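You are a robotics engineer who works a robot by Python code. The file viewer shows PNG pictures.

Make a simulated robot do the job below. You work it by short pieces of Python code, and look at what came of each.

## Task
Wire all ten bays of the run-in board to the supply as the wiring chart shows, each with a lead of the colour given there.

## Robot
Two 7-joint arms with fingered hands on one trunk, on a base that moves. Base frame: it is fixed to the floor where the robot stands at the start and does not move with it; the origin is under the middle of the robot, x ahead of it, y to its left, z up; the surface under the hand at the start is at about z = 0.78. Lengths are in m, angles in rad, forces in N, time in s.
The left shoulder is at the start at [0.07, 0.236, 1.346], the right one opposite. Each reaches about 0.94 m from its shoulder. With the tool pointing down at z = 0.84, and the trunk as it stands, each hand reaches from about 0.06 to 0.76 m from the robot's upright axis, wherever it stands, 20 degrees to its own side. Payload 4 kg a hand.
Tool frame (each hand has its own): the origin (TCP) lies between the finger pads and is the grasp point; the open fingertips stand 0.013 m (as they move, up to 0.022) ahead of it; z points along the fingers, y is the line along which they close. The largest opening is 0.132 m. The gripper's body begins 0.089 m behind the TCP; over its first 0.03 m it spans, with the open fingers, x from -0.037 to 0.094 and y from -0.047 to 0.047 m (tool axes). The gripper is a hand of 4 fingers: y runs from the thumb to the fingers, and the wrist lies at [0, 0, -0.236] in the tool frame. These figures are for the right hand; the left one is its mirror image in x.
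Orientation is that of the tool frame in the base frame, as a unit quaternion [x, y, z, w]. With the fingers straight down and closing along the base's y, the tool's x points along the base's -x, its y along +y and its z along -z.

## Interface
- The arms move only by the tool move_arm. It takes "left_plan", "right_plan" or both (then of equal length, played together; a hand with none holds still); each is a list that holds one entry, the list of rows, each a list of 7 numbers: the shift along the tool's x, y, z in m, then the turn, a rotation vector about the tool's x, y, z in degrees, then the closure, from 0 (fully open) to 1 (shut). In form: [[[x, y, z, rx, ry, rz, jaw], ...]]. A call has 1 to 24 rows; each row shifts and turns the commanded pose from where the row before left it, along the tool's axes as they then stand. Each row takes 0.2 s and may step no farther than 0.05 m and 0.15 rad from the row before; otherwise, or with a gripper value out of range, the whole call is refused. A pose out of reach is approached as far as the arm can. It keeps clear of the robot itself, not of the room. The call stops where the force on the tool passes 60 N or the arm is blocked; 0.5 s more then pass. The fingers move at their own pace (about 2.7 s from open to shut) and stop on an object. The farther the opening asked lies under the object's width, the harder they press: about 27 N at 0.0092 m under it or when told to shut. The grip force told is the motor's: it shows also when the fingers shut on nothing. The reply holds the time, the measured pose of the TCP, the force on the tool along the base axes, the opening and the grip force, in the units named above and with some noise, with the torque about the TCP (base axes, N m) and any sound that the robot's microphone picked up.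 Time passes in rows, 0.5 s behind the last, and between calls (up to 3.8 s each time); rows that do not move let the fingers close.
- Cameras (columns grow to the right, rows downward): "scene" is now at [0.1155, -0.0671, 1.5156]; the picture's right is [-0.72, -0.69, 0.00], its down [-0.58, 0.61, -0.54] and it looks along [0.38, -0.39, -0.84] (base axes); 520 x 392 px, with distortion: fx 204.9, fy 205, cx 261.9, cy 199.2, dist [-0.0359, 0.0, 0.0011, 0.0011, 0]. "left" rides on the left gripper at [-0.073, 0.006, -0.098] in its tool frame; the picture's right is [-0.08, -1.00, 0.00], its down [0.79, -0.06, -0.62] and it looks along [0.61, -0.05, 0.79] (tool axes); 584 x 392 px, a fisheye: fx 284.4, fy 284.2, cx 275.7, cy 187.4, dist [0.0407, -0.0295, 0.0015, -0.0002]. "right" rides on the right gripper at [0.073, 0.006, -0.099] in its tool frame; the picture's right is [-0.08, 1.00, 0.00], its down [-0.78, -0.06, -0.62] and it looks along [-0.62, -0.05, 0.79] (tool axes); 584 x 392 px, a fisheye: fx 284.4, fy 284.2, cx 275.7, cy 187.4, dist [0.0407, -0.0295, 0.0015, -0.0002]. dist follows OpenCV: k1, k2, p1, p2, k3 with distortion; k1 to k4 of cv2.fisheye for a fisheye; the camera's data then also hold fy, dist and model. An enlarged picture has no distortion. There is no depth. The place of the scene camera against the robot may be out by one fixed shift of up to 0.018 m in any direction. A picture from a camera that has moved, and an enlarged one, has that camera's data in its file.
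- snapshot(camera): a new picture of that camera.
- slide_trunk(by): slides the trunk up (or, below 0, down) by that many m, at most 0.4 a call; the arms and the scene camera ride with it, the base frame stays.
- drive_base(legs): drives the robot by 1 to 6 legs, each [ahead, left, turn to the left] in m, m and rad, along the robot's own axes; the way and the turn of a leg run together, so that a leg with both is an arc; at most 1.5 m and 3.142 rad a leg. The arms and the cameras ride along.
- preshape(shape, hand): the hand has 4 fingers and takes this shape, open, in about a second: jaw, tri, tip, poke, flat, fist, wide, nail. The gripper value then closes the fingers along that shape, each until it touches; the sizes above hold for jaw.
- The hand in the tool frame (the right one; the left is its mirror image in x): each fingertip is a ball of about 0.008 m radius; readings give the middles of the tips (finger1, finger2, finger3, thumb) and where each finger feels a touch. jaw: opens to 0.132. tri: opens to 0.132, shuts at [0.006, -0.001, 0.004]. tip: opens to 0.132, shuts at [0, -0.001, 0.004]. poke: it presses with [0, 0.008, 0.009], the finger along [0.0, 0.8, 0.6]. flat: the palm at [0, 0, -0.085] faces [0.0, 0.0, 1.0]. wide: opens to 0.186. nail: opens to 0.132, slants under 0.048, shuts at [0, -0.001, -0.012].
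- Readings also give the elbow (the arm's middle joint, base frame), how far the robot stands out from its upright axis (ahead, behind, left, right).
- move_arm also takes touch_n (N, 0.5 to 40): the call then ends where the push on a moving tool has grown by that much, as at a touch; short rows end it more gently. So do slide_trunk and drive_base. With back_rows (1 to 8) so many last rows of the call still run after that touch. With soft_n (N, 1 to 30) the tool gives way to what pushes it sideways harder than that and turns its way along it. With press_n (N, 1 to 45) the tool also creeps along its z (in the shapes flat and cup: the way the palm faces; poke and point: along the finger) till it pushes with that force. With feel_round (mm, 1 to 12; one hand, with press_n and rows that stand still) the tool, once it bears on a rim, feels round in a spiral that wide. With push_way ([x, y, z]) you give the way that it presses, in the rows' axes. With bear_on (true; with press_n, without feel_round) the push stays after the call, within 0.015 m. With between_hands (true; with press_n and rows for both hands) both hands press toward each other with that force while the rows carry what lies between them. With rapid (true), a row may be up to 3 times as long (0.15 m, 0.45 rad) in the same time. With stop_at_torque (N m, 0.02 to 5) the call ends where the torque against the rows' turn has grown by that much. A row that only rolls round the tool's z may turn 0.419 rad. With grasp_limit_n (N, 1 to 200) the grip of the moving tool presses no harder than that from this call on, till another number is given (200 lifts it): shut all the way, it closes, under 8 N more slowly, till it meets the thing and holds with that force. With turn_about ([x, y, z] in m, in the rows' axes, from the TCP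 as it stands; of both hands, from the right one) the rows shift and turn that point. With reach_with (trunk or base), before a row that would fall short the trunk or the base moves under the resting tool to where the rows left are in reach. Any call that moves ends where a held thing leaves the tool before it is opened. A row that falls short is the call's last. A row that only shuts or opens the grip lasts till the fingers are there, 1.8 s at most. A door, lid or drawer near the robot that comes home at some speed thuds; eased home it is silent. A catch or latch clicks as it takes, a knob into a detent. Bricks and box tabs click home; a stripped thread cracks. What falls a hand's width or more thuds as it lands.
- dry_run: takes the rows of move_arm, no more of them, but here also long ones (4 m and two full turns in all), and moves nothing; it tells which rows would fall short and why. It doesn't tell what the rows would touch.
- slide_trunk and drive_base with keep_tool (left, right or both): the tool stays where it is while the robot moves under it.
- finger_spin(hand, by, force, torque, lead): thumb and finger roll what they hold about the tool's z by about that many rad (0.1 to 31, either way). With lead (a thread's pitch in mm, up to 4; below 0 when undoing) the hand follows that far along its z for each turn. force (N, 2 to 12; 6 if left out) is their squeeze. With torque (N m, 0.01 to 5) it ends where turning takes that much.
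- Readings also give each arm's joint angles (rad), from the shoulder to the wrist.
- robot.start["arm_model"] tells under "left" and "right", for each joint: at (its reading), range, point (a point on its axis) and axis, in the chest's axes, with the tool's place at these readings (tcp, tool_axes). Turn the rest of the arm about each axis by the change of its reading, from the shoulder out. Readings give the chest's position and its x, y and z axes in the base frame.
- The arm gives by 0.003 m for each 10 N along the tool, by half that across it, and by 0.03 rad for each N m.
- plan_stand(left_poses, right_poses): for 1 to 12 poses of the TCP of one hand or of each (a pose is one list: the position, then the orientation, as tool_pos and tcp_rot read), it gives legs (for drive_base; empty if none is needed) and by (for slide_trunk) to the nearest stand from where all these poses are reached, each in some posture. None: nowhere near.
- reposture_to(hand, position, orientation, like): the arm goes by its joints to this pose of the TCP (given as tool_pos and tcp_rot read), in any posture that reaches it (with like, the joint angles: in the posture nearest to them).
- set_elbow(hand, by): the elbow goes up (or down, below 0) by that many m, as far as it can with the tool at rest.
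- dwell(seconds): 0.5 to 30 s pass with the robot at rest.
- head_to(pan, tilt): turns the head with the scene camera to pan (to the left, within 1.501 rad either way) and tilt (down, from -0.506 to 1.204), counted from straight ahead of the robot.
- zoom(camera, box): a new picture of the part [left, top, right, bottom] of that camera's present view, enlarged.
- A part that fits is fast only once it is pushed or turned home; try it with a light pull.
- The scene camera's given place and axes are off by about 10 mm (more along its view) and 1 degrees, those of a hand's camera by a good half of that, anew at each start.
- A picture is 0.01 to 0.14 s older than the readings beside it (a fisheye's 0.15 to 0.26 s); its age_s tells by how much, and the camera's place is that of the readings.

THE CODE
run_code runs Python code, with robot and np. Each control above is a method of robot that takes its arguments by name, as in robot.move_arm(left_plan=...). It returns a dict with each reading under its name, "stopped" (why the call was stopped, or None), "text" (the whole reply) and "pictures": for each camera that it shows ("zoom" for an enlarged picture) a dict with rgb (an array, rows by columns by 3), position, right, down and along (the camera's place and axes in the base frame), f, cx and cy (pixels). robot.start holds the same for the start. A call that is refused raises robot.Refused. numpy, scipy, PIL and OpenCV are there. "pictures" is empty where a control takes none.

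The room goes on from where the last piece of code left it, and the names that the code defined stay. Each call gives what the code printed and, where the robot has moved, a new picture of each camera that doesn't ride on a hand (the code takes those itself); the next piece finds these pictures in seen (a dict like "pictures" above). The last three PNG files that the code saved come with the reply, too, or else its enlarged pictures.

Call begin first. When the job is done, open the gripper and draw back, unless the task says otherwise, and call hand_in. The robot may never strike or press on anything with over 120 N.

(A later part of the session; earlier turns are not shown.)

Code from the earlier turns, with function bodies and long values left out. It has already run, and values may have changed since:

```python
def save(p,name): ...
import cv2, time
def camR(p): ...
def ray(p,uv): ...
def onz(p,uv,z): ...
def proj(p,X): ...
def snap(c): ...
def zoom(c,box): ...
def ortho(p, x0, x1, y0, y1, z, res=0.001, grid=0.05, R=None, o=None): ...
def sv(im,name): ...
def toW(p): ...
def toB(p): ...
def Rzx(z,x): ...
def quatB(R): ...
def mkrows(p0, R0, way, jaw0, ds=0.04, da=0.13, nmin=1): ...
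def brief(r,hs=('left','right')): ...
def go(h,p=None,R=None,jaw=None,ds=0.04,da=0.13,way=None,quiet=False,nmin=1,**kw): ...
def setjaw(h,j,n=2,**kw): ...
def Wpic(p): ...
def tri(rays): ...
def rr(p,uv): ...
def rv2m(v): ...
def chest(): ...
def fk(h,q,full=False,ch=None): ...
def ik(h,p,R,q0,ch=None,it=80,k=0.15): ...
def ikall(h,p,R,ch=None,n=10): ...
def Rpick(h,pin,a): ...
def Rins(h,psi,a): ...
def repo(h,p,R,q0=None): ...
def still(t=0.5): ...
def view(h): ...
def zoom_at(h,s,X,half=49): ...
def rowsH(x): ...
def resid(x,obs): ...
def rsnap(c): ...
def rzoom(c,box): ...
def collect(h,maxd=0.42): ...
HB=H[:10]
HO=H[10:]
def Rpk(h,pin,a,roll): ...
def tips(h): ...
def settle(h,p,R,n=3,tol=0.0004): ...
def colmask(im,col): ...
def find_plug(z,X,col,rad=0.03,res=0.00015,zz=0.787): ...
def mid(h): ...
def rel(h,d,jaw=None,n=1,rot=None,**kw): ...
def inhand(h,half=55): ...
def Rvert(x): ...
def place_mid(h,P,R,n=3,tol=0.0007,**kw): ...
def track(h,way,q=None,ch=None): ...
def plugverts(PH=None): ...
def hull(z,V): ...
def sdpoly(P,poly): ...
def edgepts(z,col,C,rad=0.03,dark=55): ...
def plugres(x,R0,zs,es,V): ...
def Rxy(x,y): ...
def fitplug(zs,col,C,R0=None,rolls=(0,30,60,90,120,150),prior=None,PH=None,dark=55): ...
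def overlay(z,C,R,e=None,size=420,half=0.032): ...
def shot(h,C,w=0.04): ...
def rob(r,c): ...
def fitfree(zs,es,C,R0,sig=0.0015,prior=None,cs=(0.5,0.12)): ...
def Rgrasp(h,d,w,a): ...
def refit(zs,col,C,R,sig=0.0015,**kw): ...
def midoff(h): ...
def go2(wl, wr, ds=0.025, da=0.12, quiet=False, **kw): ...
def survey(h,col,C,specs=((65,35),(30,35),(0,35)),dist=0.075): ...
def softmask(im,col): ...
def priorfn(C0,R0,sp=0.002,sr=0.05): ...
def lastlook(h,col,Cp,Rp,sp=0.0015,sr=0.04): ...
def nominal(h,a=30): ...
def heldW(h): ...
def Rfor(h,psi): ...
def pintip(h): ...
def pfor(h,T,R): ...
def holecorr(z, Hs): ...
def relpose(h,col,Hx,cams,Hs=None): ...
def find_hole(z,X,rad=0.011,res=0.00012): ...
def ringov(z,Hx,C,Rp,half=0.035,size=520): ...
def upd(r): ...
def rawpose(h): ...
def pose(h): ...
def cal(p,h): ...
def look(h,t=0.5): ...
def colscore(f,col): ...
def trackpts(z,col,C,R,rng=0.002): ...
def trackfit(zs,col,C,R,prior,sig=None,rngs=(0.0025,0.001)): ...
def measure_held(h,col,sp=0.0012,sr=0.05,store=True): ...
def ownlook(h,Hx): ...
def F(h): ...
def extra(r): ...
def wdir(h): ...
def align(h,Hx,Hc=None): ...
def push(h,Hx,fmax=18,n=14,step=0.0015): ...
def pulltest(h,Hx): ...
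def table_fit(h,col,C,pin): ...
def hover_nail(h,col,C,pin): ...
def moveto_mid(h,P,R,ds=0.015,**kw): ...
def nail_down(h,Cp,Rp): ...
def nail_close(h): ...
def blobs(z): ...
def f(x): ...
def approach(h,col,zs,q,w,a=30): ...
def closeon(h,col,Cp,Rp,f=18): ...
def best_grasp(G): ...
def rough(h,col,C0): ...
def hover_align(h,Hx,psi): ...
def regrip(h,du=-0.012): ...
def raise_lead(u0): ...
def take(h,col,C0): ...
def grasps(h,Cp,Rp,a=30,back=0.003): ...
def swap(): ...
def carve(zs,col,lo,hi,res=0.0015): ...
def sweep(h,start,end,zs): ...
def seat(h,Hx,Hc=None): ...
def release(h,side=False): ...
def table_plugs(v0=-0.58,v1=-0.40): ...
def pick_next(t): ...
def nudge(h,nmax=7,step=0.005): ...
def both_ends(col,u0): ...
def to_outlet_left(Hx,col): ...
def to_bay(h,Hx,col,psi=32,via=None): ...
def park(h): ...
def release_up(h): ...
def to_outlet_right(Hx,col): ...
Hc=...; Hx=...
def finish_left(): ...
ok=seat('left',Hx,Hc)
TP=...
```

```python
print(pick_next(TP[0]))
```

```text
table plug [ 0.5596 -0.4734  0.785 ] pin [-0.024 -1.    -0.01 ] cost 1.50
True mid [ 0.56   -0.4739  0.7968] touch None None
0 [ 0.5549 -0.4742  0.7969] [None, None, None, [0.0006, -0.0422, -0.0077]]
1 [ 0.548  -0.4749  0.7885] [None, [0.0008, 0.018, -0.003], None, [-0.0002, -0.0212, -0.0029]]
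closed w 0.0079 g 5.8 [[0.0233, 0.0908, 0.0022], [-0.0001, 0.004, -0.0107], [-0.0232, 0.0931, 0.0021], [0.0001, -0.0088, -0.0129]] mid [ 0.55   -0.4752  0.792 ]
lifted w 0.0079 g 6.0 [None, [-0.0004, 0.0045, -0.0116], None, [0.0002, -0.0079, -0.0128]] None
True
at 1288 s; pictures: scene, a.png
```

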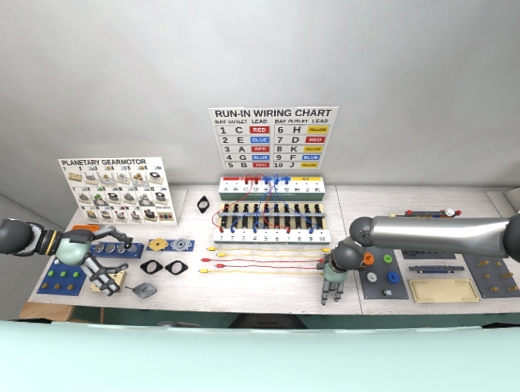

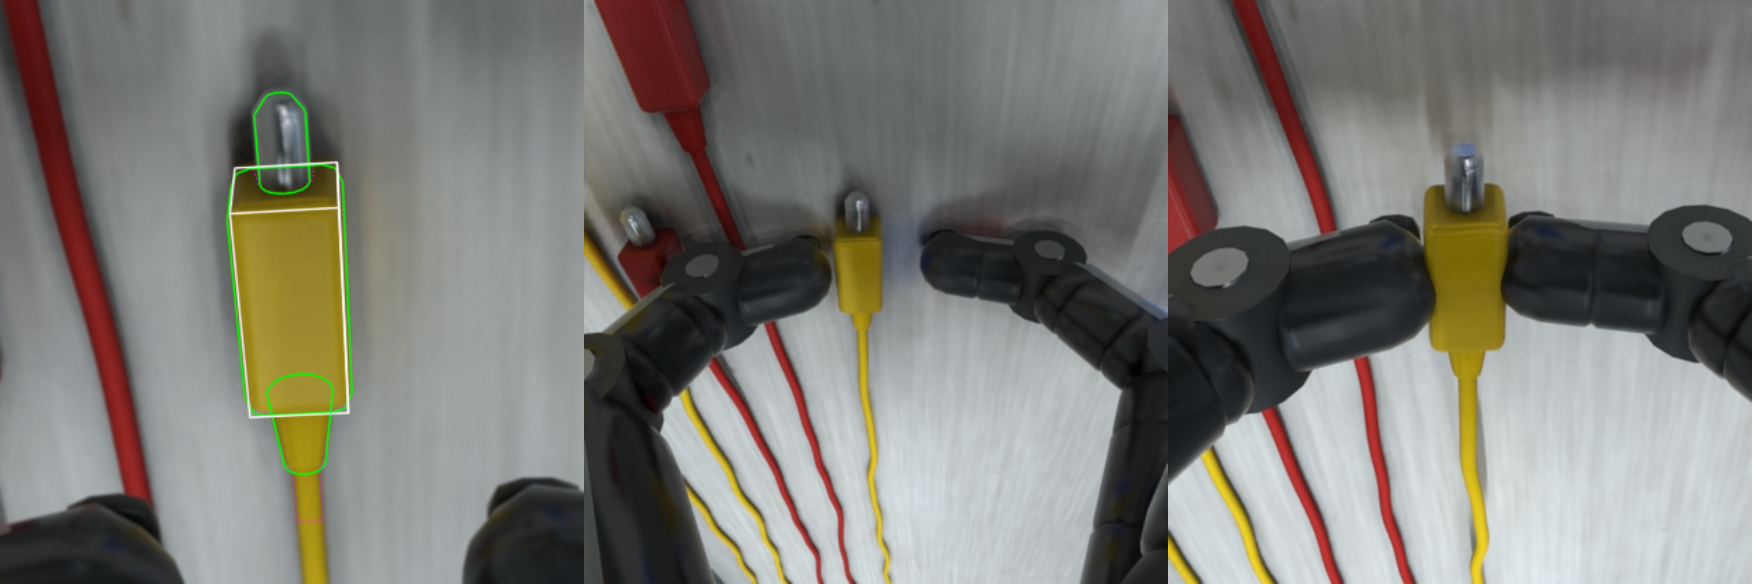

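```python
print(both_ends('yellow',0.555))
```

```text
right w 0.0078
rough [ 0.5714 -0.1621  0.9058]
costs [np.float64(5.33), np.float64(5.33), np.float64(5.33)] C [ 0.5706 -0.1569  0.9033] d [-0.0055 -0.0296 -0.9995] n [ 0.9965  0.0833 -0.0079] [[-0.2, -0.3, -0.3], [0.1, 0.1, -0.1], [1.5, 0.1, 0.0]]
w [-1.   -0.08  0.01] z [ 0.49  0.02 -0.87] err 0.0313 margin 0.0 dev 1.22 cam [ 0.446 -0.168  0.955]
w [-0.08  1.   -0.03] z [ 0.04 -0.52 -0.85] err 0.0 margin 0.28 dev 0.35 cam [ 0.558 -0.03   0.95 ]
fit 8.92 [ 0.5712 -0.1571  0.9039] [-0.0056 -0.0287 -0.9996] [ 0.9965  0.0835 -0.008 ] [[-0.4, -0.2, -1.0], [-0.3, 0.1, -0.8], [1.0, 0.2, -0.6], [0.1, -0.1, 0.3]]
shift (plug frame) [0.4 0.7 0. ] rot [-0.4  0.3  0.2] cost 2.95
corr [-0.2  0.   2.1]
w 0.0086 g 18.2 [None, [-0.0003, 0.0051, 0.0043], None, [0.0009, -0.0074, 0.0026]]
left held c [-1.5 -1.4  7.5] a=29.5 yaw=-3.1 tip [-12.4  -2.6  26.8] pinch in plug [-3.3 -0.9  0.9] cost 0.51 n 98
left held c [-1.3 -1.5  7.7] a=29.1 yaw=-3.2 tip [-12.1  -2.7  27. ] pinch in plug [-3.4 -0.9  1.1] cost 0.44 n 96
before release 0.0086 0.0078 [ 0.1  0.1 -0.2] [-0.   0.1 -0.4]
rough [ 0.611  -0.3093  0.8869]
costs [np.float64(6.11), np.float64(6.11), np.float64(6.11)] C [ 0.6107 -0.3033  0.8825] d [-0.2731  0.2223 -0.936 ] n [ 0.6503  0.7596 -0.0093] [[-0.2, 0.6, 0.2], [-0.2, 0.1, -0.1], [0.1, -0.1, -0.2]]
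w [-0.65 -0.76  0.01] z [ 0.09  0.57 -0.82] err 0.0 margin 0.42 dev 0.45 cam [ 0.541 -0.409  0.932]
w [ 0.71 -0.61 -0.35] z [-0.59  0.5  -0.63] err 0.0 margin 0.38 dev 1.34 cam [ 0.712 -0.393  0.886]
fit 9.11 [ 0.6104 -0.3027  0.8826] [-0.2754  0.2193 -0.936 ] [ 0.6468  0.7626 -0.0116] [[0.1, -0.0, 0.1], [0.2, -0.3, -0.3], [0.3, -0.2, -0.5], [-0.1, 0.1, 0.1]]
shift (plug frame) [-0.5 -0.1  1.1] rot [-0.2 -0.2 -1.1] cost 2.62
corr [ 0.3  0.2 -1.4]
w 0.009 g 18.2 [None, [0.0, 0.0048, 0.0043], None, [-0.0005, -0.0073, 0.003]]
right held c [ 1.5 -1.   6.7] a=30.3 yaw=-2.9 tip [12.7 -2.1 25.8] pinch in plug [-2.8 -1.2 -0.2] cost 0.59 n 82
right held c [ 1.4 -1.   6.1] a=30.7 yaw=-2.9 tip [12.8 -2.1 25.2] pinch in plug [-2.3 -1.2  0. ] cost 0.55 n 83
True
at 1374 s; pictures: scene, b.png, a.png
```

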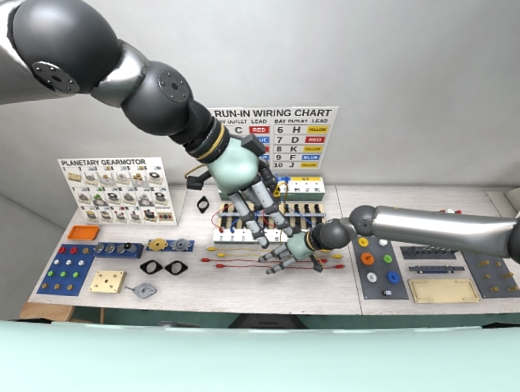

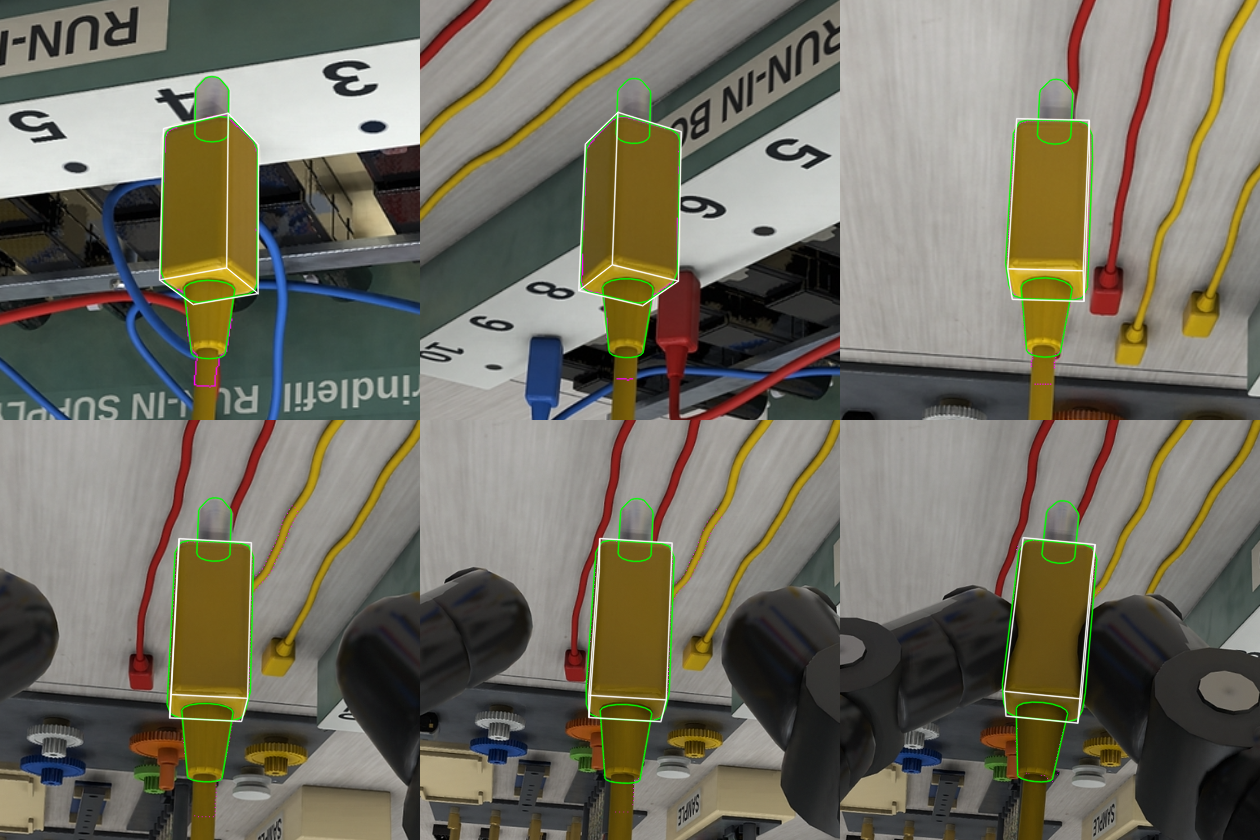

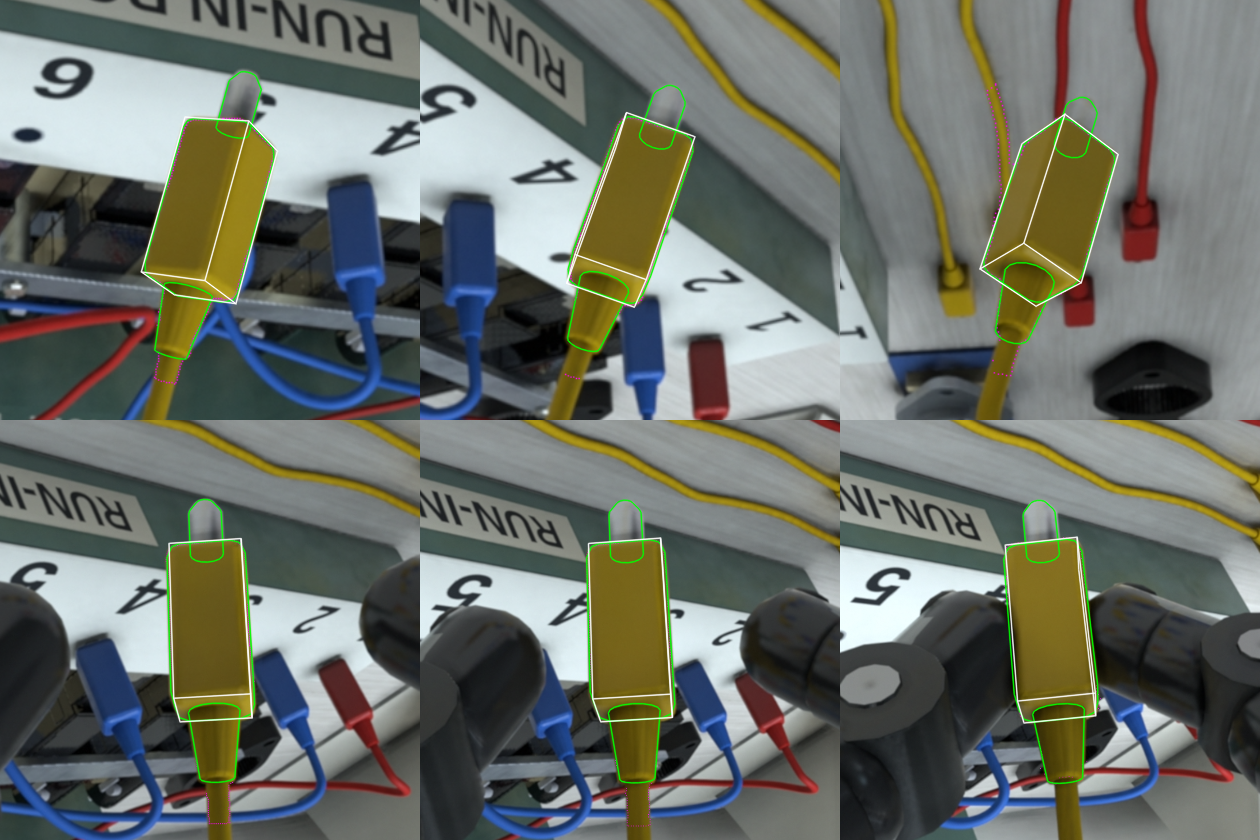

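```python
Hx=HO[7];Hc=to_outlet_right(Hx,'yellow')
```

```text
right held c [ 1.5 -0.9  6. ] a=30.6 yaw=-3.1 tip [12.8 -2.1 25.1] pinch in plug [-2.2 -1.3  0.1] cost 0.33 n 110
hole corr [-0.2  0.5  0.4] tip-hole [-0.3 -1.7 11.7] axis [ 0.001  0.002 -1.   ] F [-0.2  0.2  0.1]
at 1384 s; pictures: scene, a.png, b.png
```

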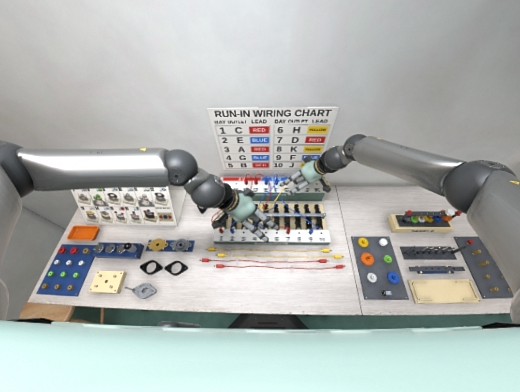

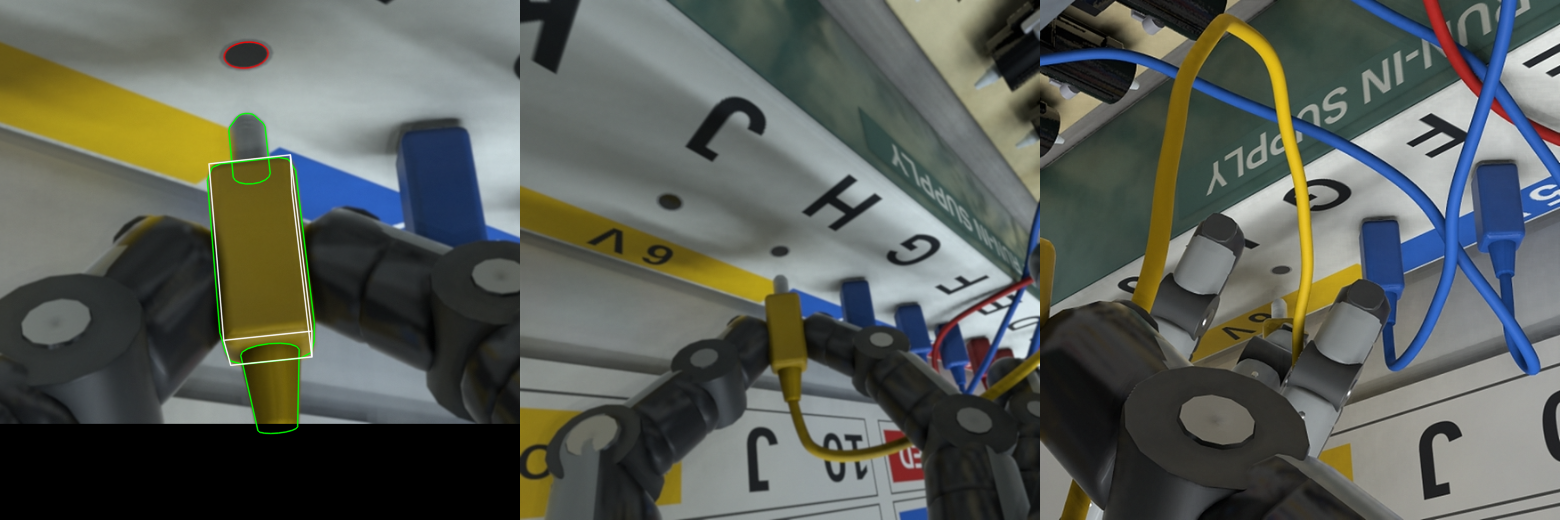

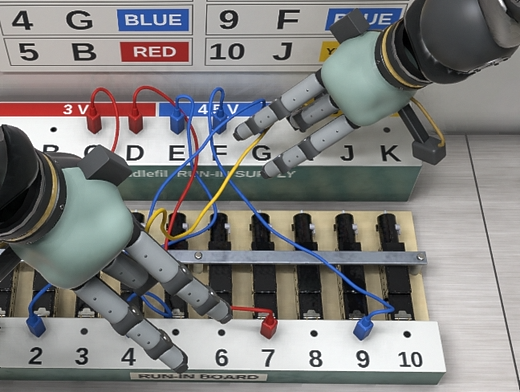

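```python
ok=seat('right',Hx,Hc); print(ok)
if ok:
    release('right'); look('right'); save(rsnap('right'),'c.png'); park('right')
    Hx=HB[5]; Hc=to_bay('left',Hx,'yellow',35)
```

```text
hole corr [0.1 0.6 0.7] tip-hole [0.1 0.2 3.7] axis [ 0.004  0.002 -1.   ] F [-0.2 -0.  -0.4]
touch True tip-hole [ 1.1  0.4 -1.2] [-0.1  0.4  1. ]
push depth/force: ['-2.0/2.3', '-3.7/3.9', '-4.4/4.6', '-4.8/6.1', '-6.2/8.2', '-6.6/9.9', '-6.3/11.1', '-9.1/8.3 heard: snap'] F [-0.5  0.5  8.3] tip [-0.2  1.1 -9.1]
pull: ['-9.0/6.6', '-9.3/2.6', '-9.2/0.6', '-8.8/-1.1', '-8.8/-2.0', '-8.3/-4.8']
rest F [-0.9  1.   2.2] [ 0.2  0.1 -8.8]
True
left held c [-1.4 -1.7  7.8] a=28.5 yaw=-4.4 tip [-11.9  -3.4  27.2] pinch in plug [-3.9 -0.6  1. ] cost 0.37 n 100
hole corr [-0.1 -0.1  0. ] tip-hole [ 0.2  2.7 10.3] axis [-0.001  0.001 -1.   ] F [-0.   0.1  0. ]
at 1421 s; pictures: scene, a.png, c.png, b.png
```

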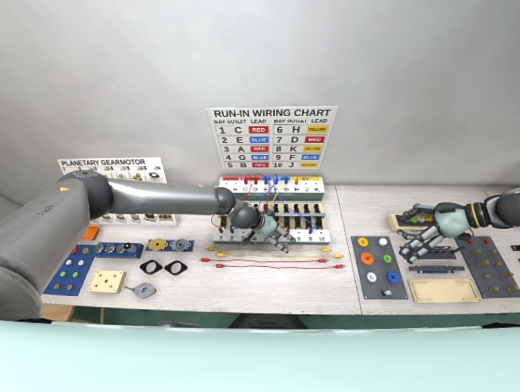

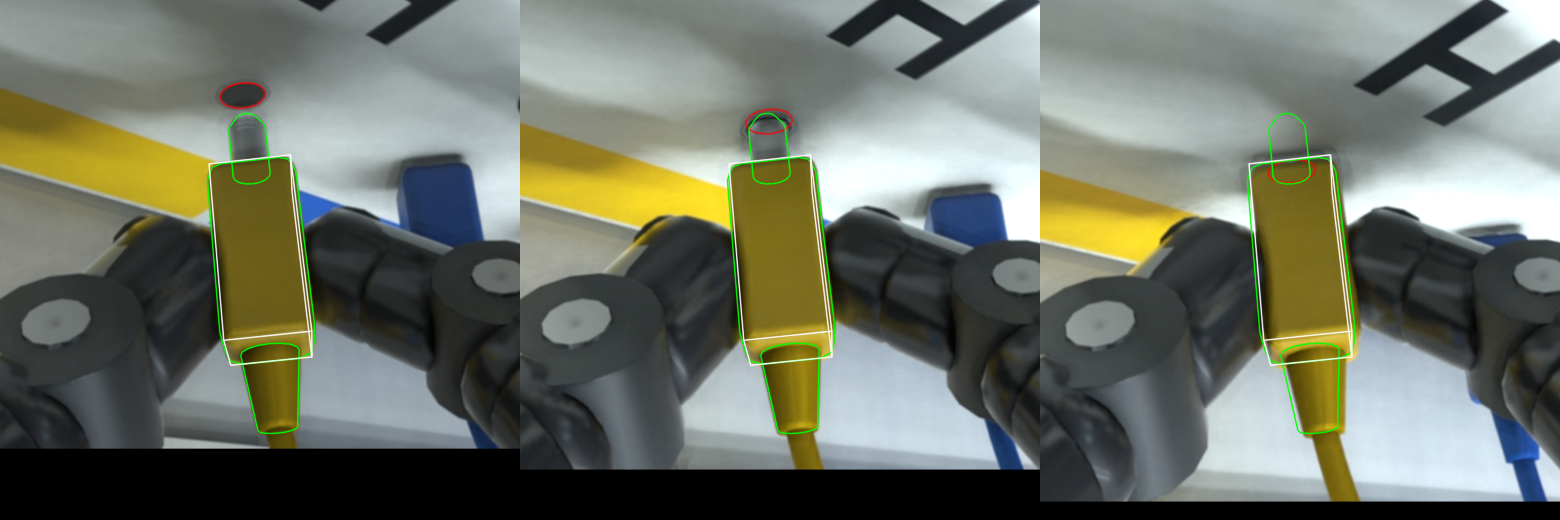

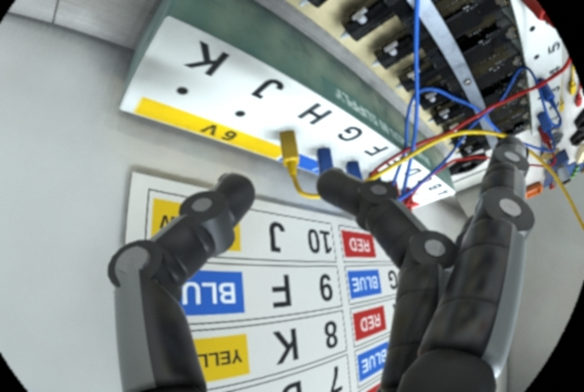

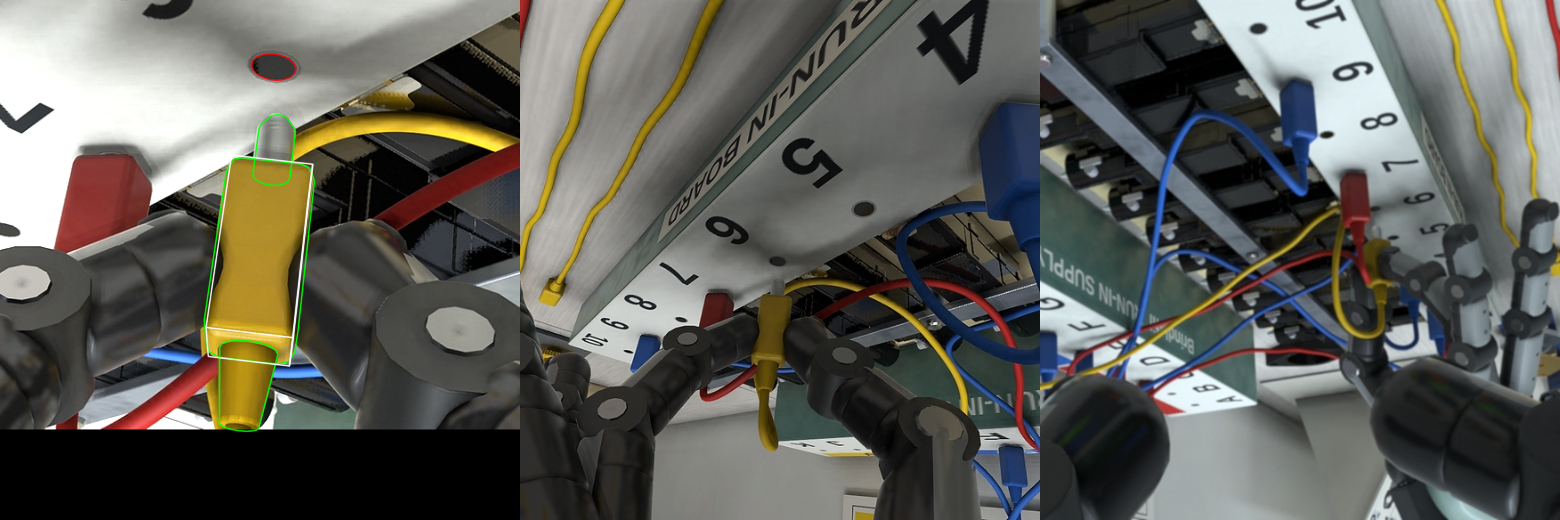

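```python
ok=seat('left',Hx,Hc); print(ok)
if ok: finish_left(); TP=table_plugs()
```

```text
hole corr [-0.2 -0.1 -0.1] tip-hole [-0.2 -0.3  3.7] axis [-0.  0. -1.] F [-0.2  0.2  0.3]
touch True tip-hole [-0.9 -0.9 -1.3] [-0.1  0.5 -0.6]
push depth/force: ['-1.6/1.2', '-2.6/3.6', '-4.3/5.4', '-4.1/6.3', '-5.0/7.8', '-5.9/9.2', '-6.4/12.1', '-6.8/12.0', '-9.6/9.3 heard: snap'] F [0.3 1.4 9.3] tip [-1.  -1.2 -9.6]
pull: ['-9.3/7.0', '-9.3/3.0', '-9.1/0.4', '-9.8/-0.7', '-9.7/-2.8']
rest F [0.3 0.9 2.8] [ -0.2  -0.5 -10.3]
True
red [ 0.5825 -0.5341] [ 0.11 -0.99 -0.  ]
red [ 0.6044 -0.4738] [ 0. -1. -0.]
yellow [ 0.6208 -0.5342] [ 0. -1. -0.]
yellow [ 0.646 -0.492] [ 0. -1. -0.]
at 1452 s; pictures: scene, a.png, b.png, c.png
```

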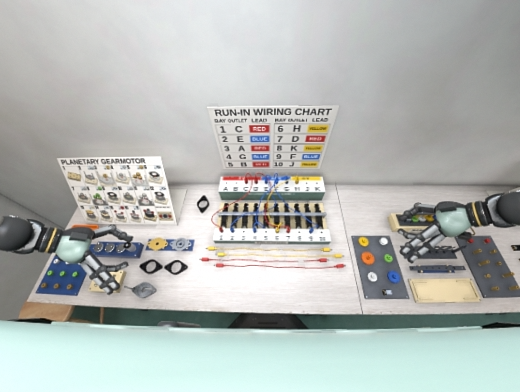

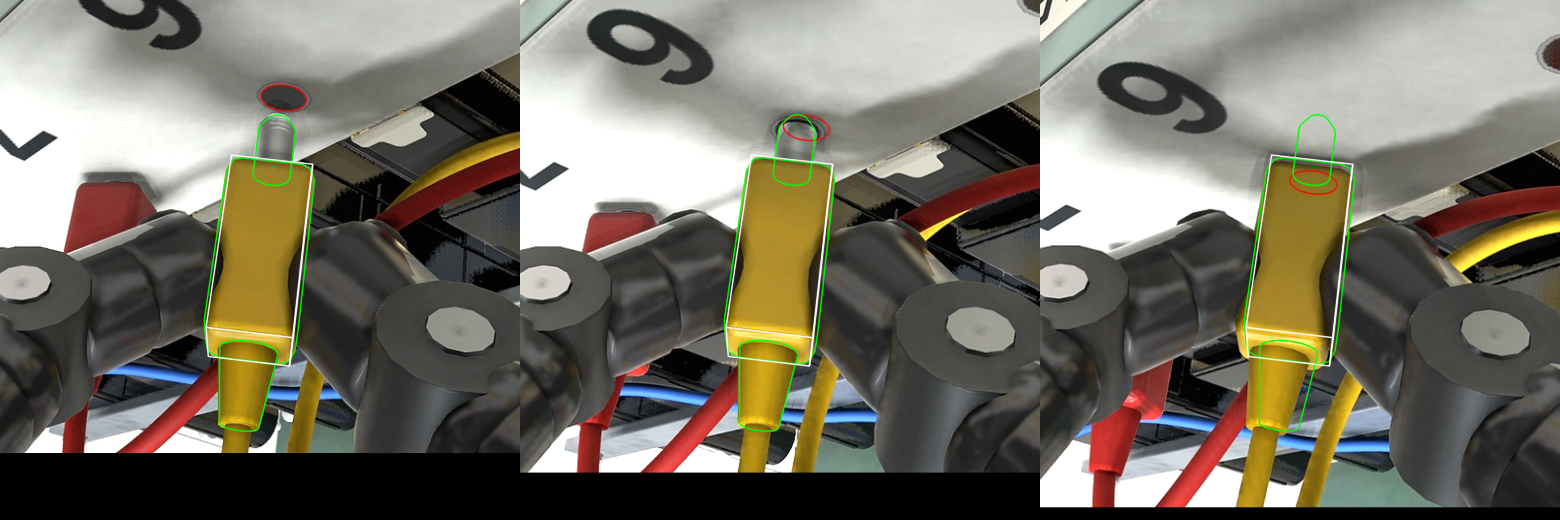

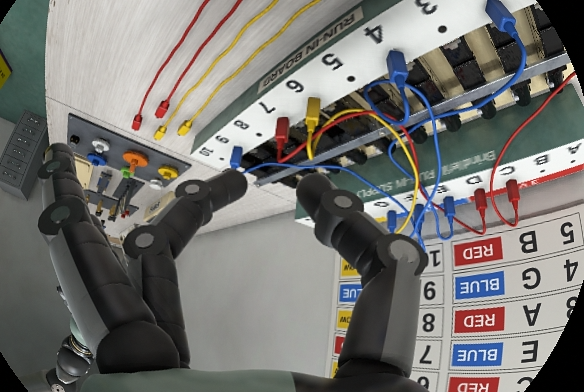

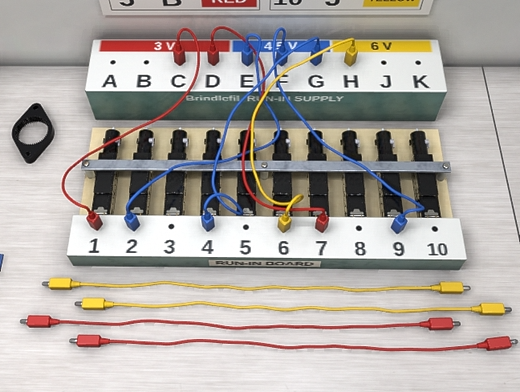

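```python
print(pick_next(TP[0]))
```

```text
table plug [ 0.5833 -0.5346  0.7847] pin [ 0.105 -0.994 -0.005] cost 1.65
True mid [ 0.5841 -0.5354  0.798 ] touch None [None, None, None, [-0.0008, -0.0323, -0.0058]]
0 [ 0.5794 -0.5359  0.7955] [None, None, None, [-0.0002, -0.0397, -0.0074]]
1 [ 0.5736 -0.5366  0.7956] [None, None, None, [0.0004, -0.0421, -0.0076]]
2 [ 0.569  -0.5372  0.7877] [None, None, None, [0.0002, -0.0208, -0.0033]]
closed w 0.0089 g 6.3 [[0.023, 0.0929, 0.0023], [0.0009, 0.0053, -0.0112], [-0.0235, 0.0935, 0.002], [-0.0007, -0.0078, -0.0132]] mid [ 0.5686 -0.5367  0.7927]
lifted w 0.0089 g 5.9 [None, [0.001, 0.0054, -0.0115], None, [-0.0008, -0.008, -0.0129]] None
True
at 1476 s; pictures: scene, a.png
```

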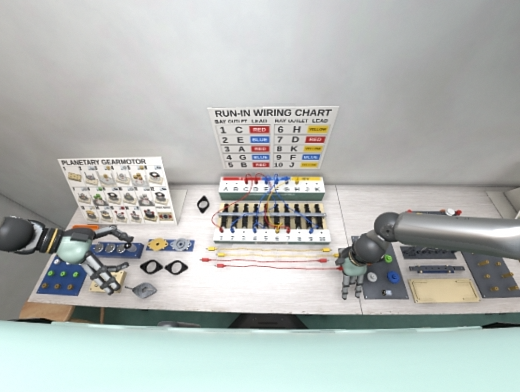

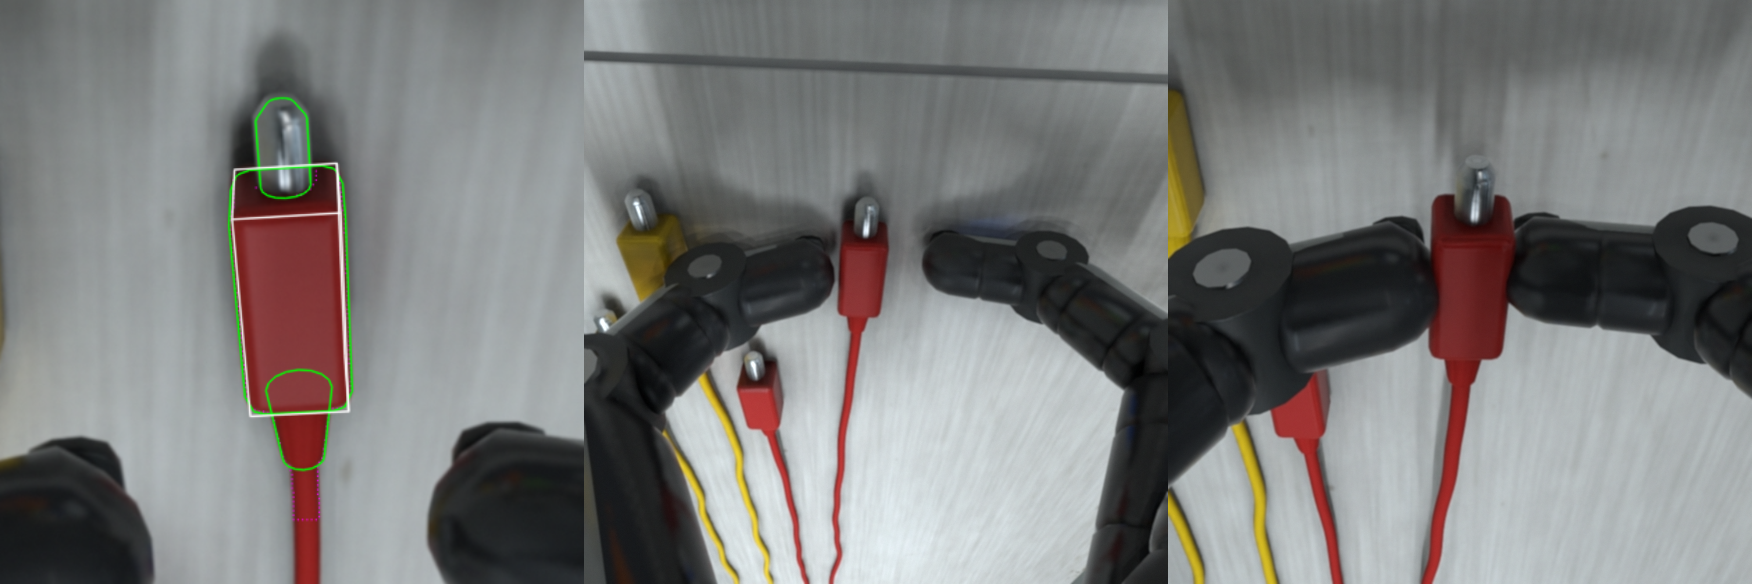

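```python
print(both_ends('red',0.57))
```

```text
right w 0.0082
rough [ 0.5806 -0.158   0.9008]
costs [np.float64(14.03), np.float64(14.03), np.float64(17.58)] C [ 0.578  -0.1494  0.9024] d [ 0.0032 -0.0235 -0.9997] n [-0.0391  0.999  -0.0237] [[-0.1, -0.1, -0.3], [-0.1, -0.2, 0.3], [0.6, 0.1, -0.2]]
w [-0.04  1.   -0.02] z [ 0.02 -0.52 -0.85] err 0.0 margin 0.3 dev 0.4 cam [ 0.571 -0.023  0.95 ]
w [-1.   -0.04 -0.  ] z [ 0.5  -0.   -0.86] err 0.0556 margin 0.0 dev 1.17 cam [ 0.452 -0.155  0.953]
fit 17.28 [ 0.5779 -0.1497  0.9025] [ 0.001  -0.022  -0.9998] [-0.04    0.999  -0.0221] [[-0.1, 0.2, -0.4], [0.0, -0.0, 0.1], [0.7, 0.2, -0.5], [-0.1, -0.0, 0.1]]
shift (plug frame) [0.1 0.4 0.2] rot [-0.1 -0.   1.6] cost 1.51
corr [ 1.1 -0.   0.6]
w 0.0112 g 17.8 [None, [-0.0001, 0.0055, 0.0035], None, [-0.0004, -0.0058, 0.003]]
left held c [-1.6 -0.2  6.5] a=30.9 yaw=-2.3 tip [-13.   -1.1  25.6] pinch in plug [-3.3 -0.8  0.3] cost 0.37 n 93
left held c [-1.6 -0.3  6.6] a=30.6 yaw=-2.3 tip [-12.9  -1.2  25.7] pinch in plug [-3.3 -0.8  0.4] cost 0.32 n 91
before release 0.0112 0.0077 [ 0.1  0.1 -0.1] [ 0.3 -0.2  0. ]
rough [ 0.6131 -0.3093  0.8888]
costs [np.float64(8.25), np.float64(8.25), np.float64(14.6)] C [ 0.6147 -0.301   0.8842] d [-0.2694  0.1883 -0.9444] n [ 0.5928  0.8053 -0.0086] [[0.5, -0.5, 0.7], [0.1, -0.2, -0.3], [-0.7, -0.0, -0.2]]
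w [-0.59 -0.81  0.01] z [ 0.06  0.57 -0.82] err 0.0 margin 0.44 dev 0.39 cam [ 0.552 -0.411  0.934]
w [ 0.76 -0.56 -0.33] z [-0.61  0.44 -0.65] err 0.0 margin 0.37 dev 1.41 cam [ 0.722 -0.383  0.891]
fit 11.97 [ 0.6142 -0.3016  0.8846] [-0.2681  0.1869 -0.9451] [ 0.5919  0.806  -0.0086] [[0.3, -0.3, 0.6], [0.2, -0.3, -0.3], [-0.2, -0.1, -0.3], [-0.1, 0.0, 0.0]]
shift (plug frame) [ 0.7 -0.8 -1.2] rot [-0.8 -0.2 -1.1] cost 3.36
corr [-1.6 -0.3 -1.3]
w 0.0068 g 17.9 [None, [0.0001, 0.0033, 0.0049], None, [0.0005, -0.0075, 0.0045]]
right held c [ 0.9 -1.6  5.7] a=31.3 yaw=-3.3 tip [12.4 -2.9 24.7] pinch in plug [-2.  -1.5 -0. ] cost 0.46 n 96
right held c [ 1.  -1.6  5.6] a=30.9 yaw=-3.3 tip [12.3 -2.9 24.7] pinch in plug [-1.9 -1.5  0.1] cost 0.35 n 96
True
at 1561 s; pictures: scene, b.png, a.png
```

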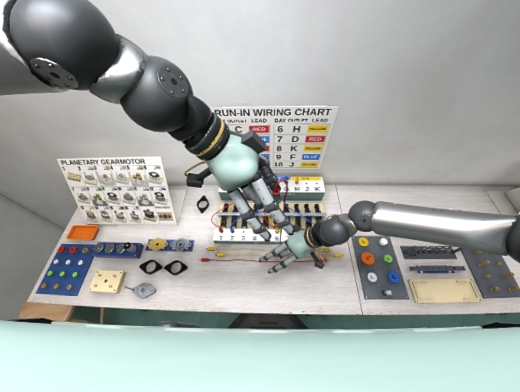

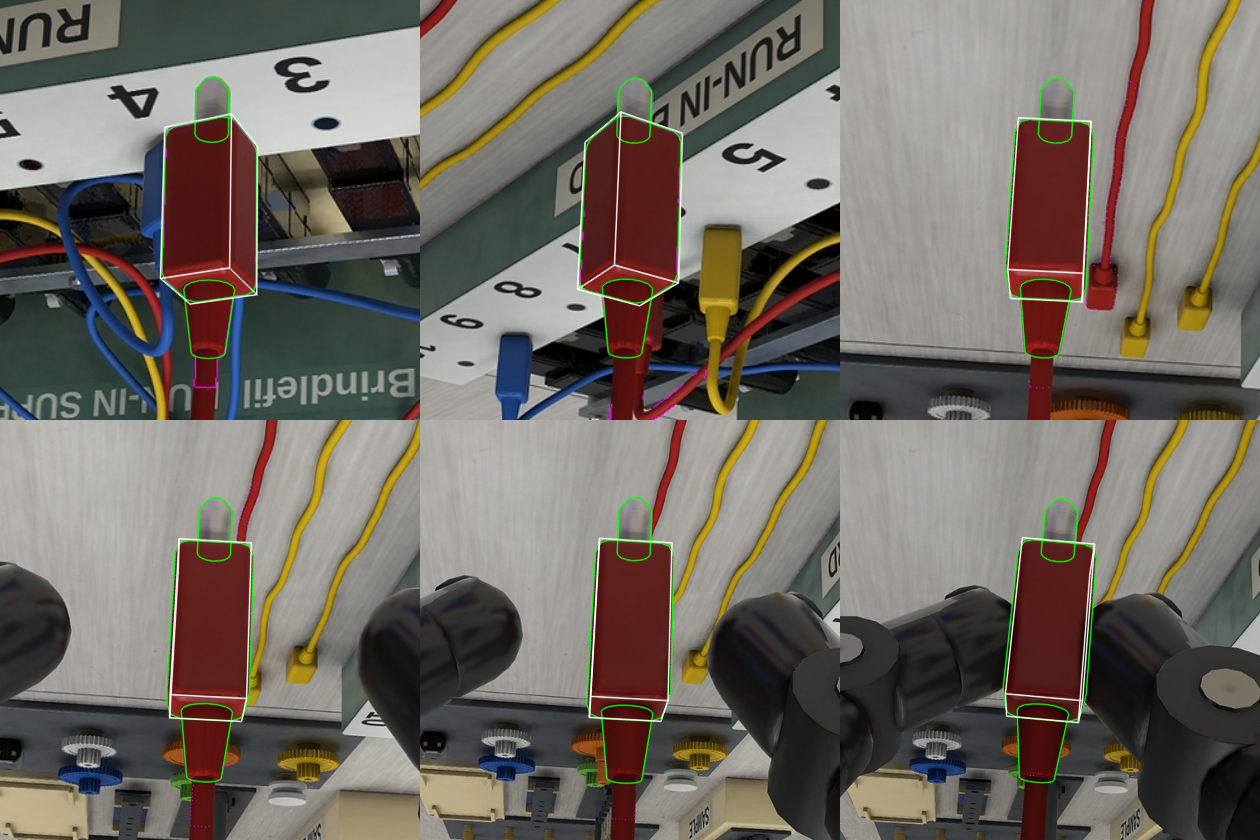

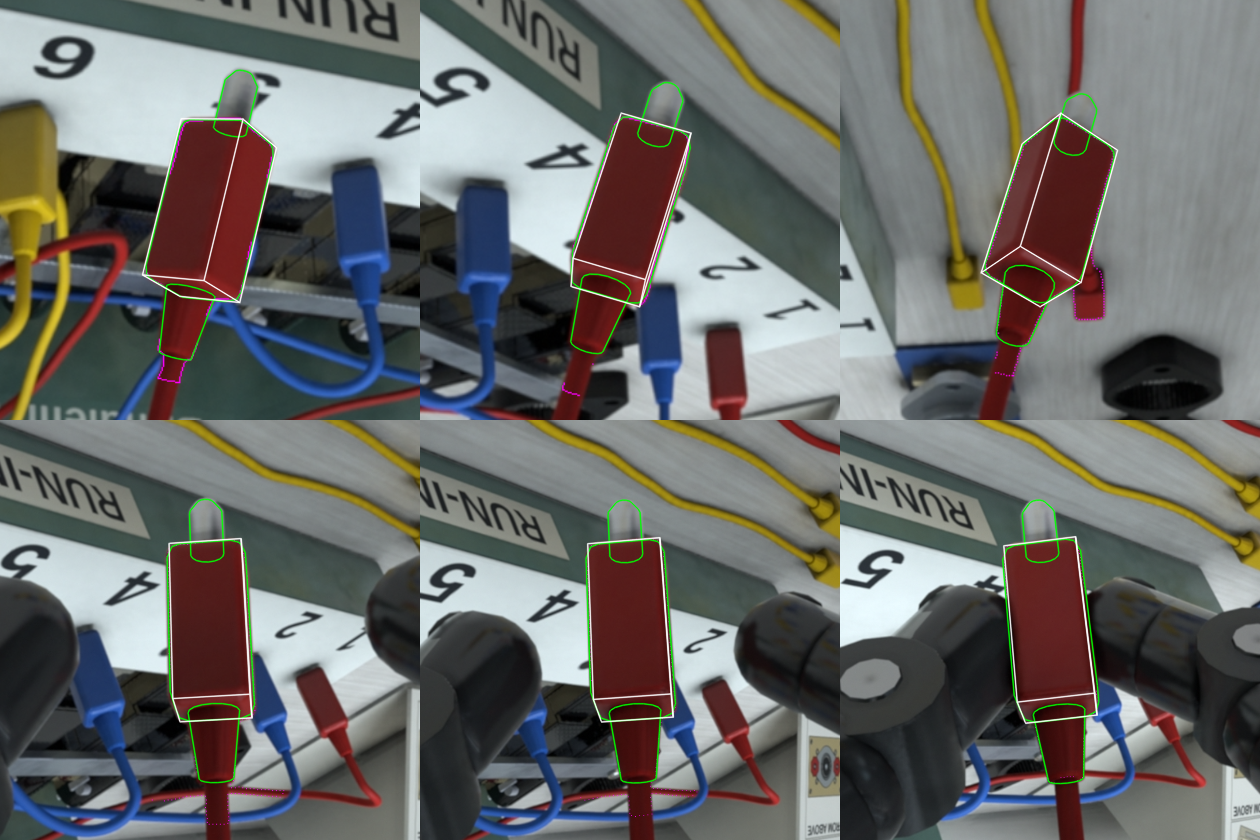

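```python
Hx=HO[1];Hc=to_outlet_left(Hx,'red')
```

```text
left held c [-1.5  0.2  6.8] a=30.6 yaw=-3.2 tip [-12.8  -1.1  25.8] pinch in plug [-3.3 -0.8  0.3] cost 0.35 n 95
hole corr [-0.3 -0.1 -0.2] tip-hole [0.  0.6 9.1] axis [ 0.001 -0.005 -1.   ] F [-0.1 -0.1 -0. ]
at 1572 s; pictures: scene, a.png, b.png
```

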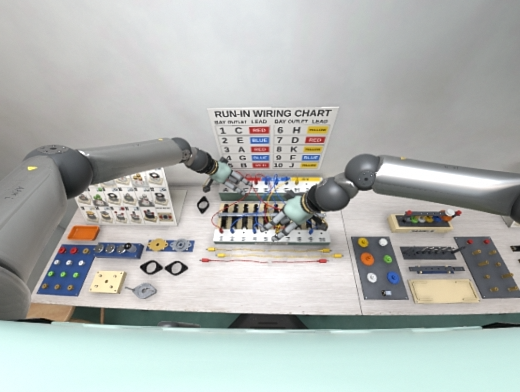

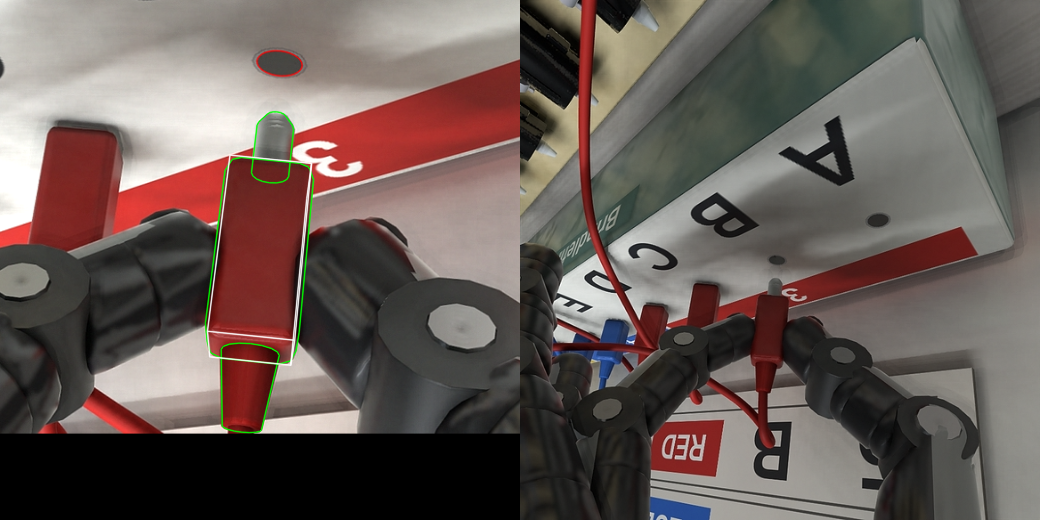

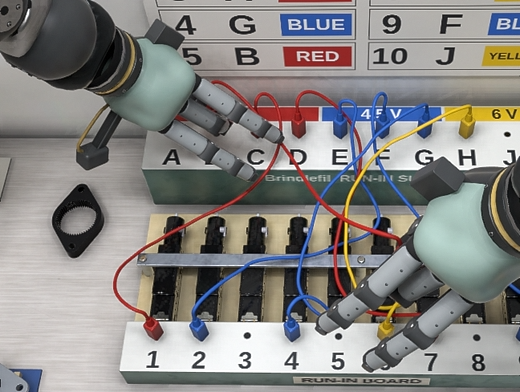

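```python
ok=seat('left',Hx,Hc); print(ok)
if ok:
    release('left'); look('left'); save(rsnap('left'),'c.png'); park('left')
    Hx=HB[4]; Hc=to_bay('right',Hx,'red',32)
```

```text
hole corr [-0.6 -0.3 -0.3] tip-hole [0.4 1.  3. ] axis [ 0.002 -0.005 -1.   ] F [-0.2  0.1  0. ]
touch True tip-hole [-1.  -0.6 -1.6] [0.4 0.4 0.7]
push depth/force: ['-3.2/2.5', '-3.4/4.2', '-5.0/6.3', '-5.4/8.1', '-5.7/9.2', '-6.0/11.3', '-9.8/8.5 heard: snap'] F [-0.3  0.9  8.5] tip [-0.2 -0.3 -9.8]
pull: ['-9.6/5.2', '-9.0/2.0', '-9.0/0.7', '-8.7/-1.7', '-8.3/-6.7']
rest F [0.6 1.  3.6] [-0.4 -1.3 -9.1]
True
right held c [ 1.3 -1.5  5.4] a=31.2 yaw=-3.5 tip [12.8 -2.9 24.3] pinch in plug [-1.8 -1.6  0.5] cost 0.53 n 110
hole corr [0.  0.3 0.4] tip-hole [-0.4 -0.7  8.9] axis [-0.    -0.002 -1.   ] F [-0.2  0.4  0. ]
at 1612 s; pictures: scene, a.png, c.png, b.png
```

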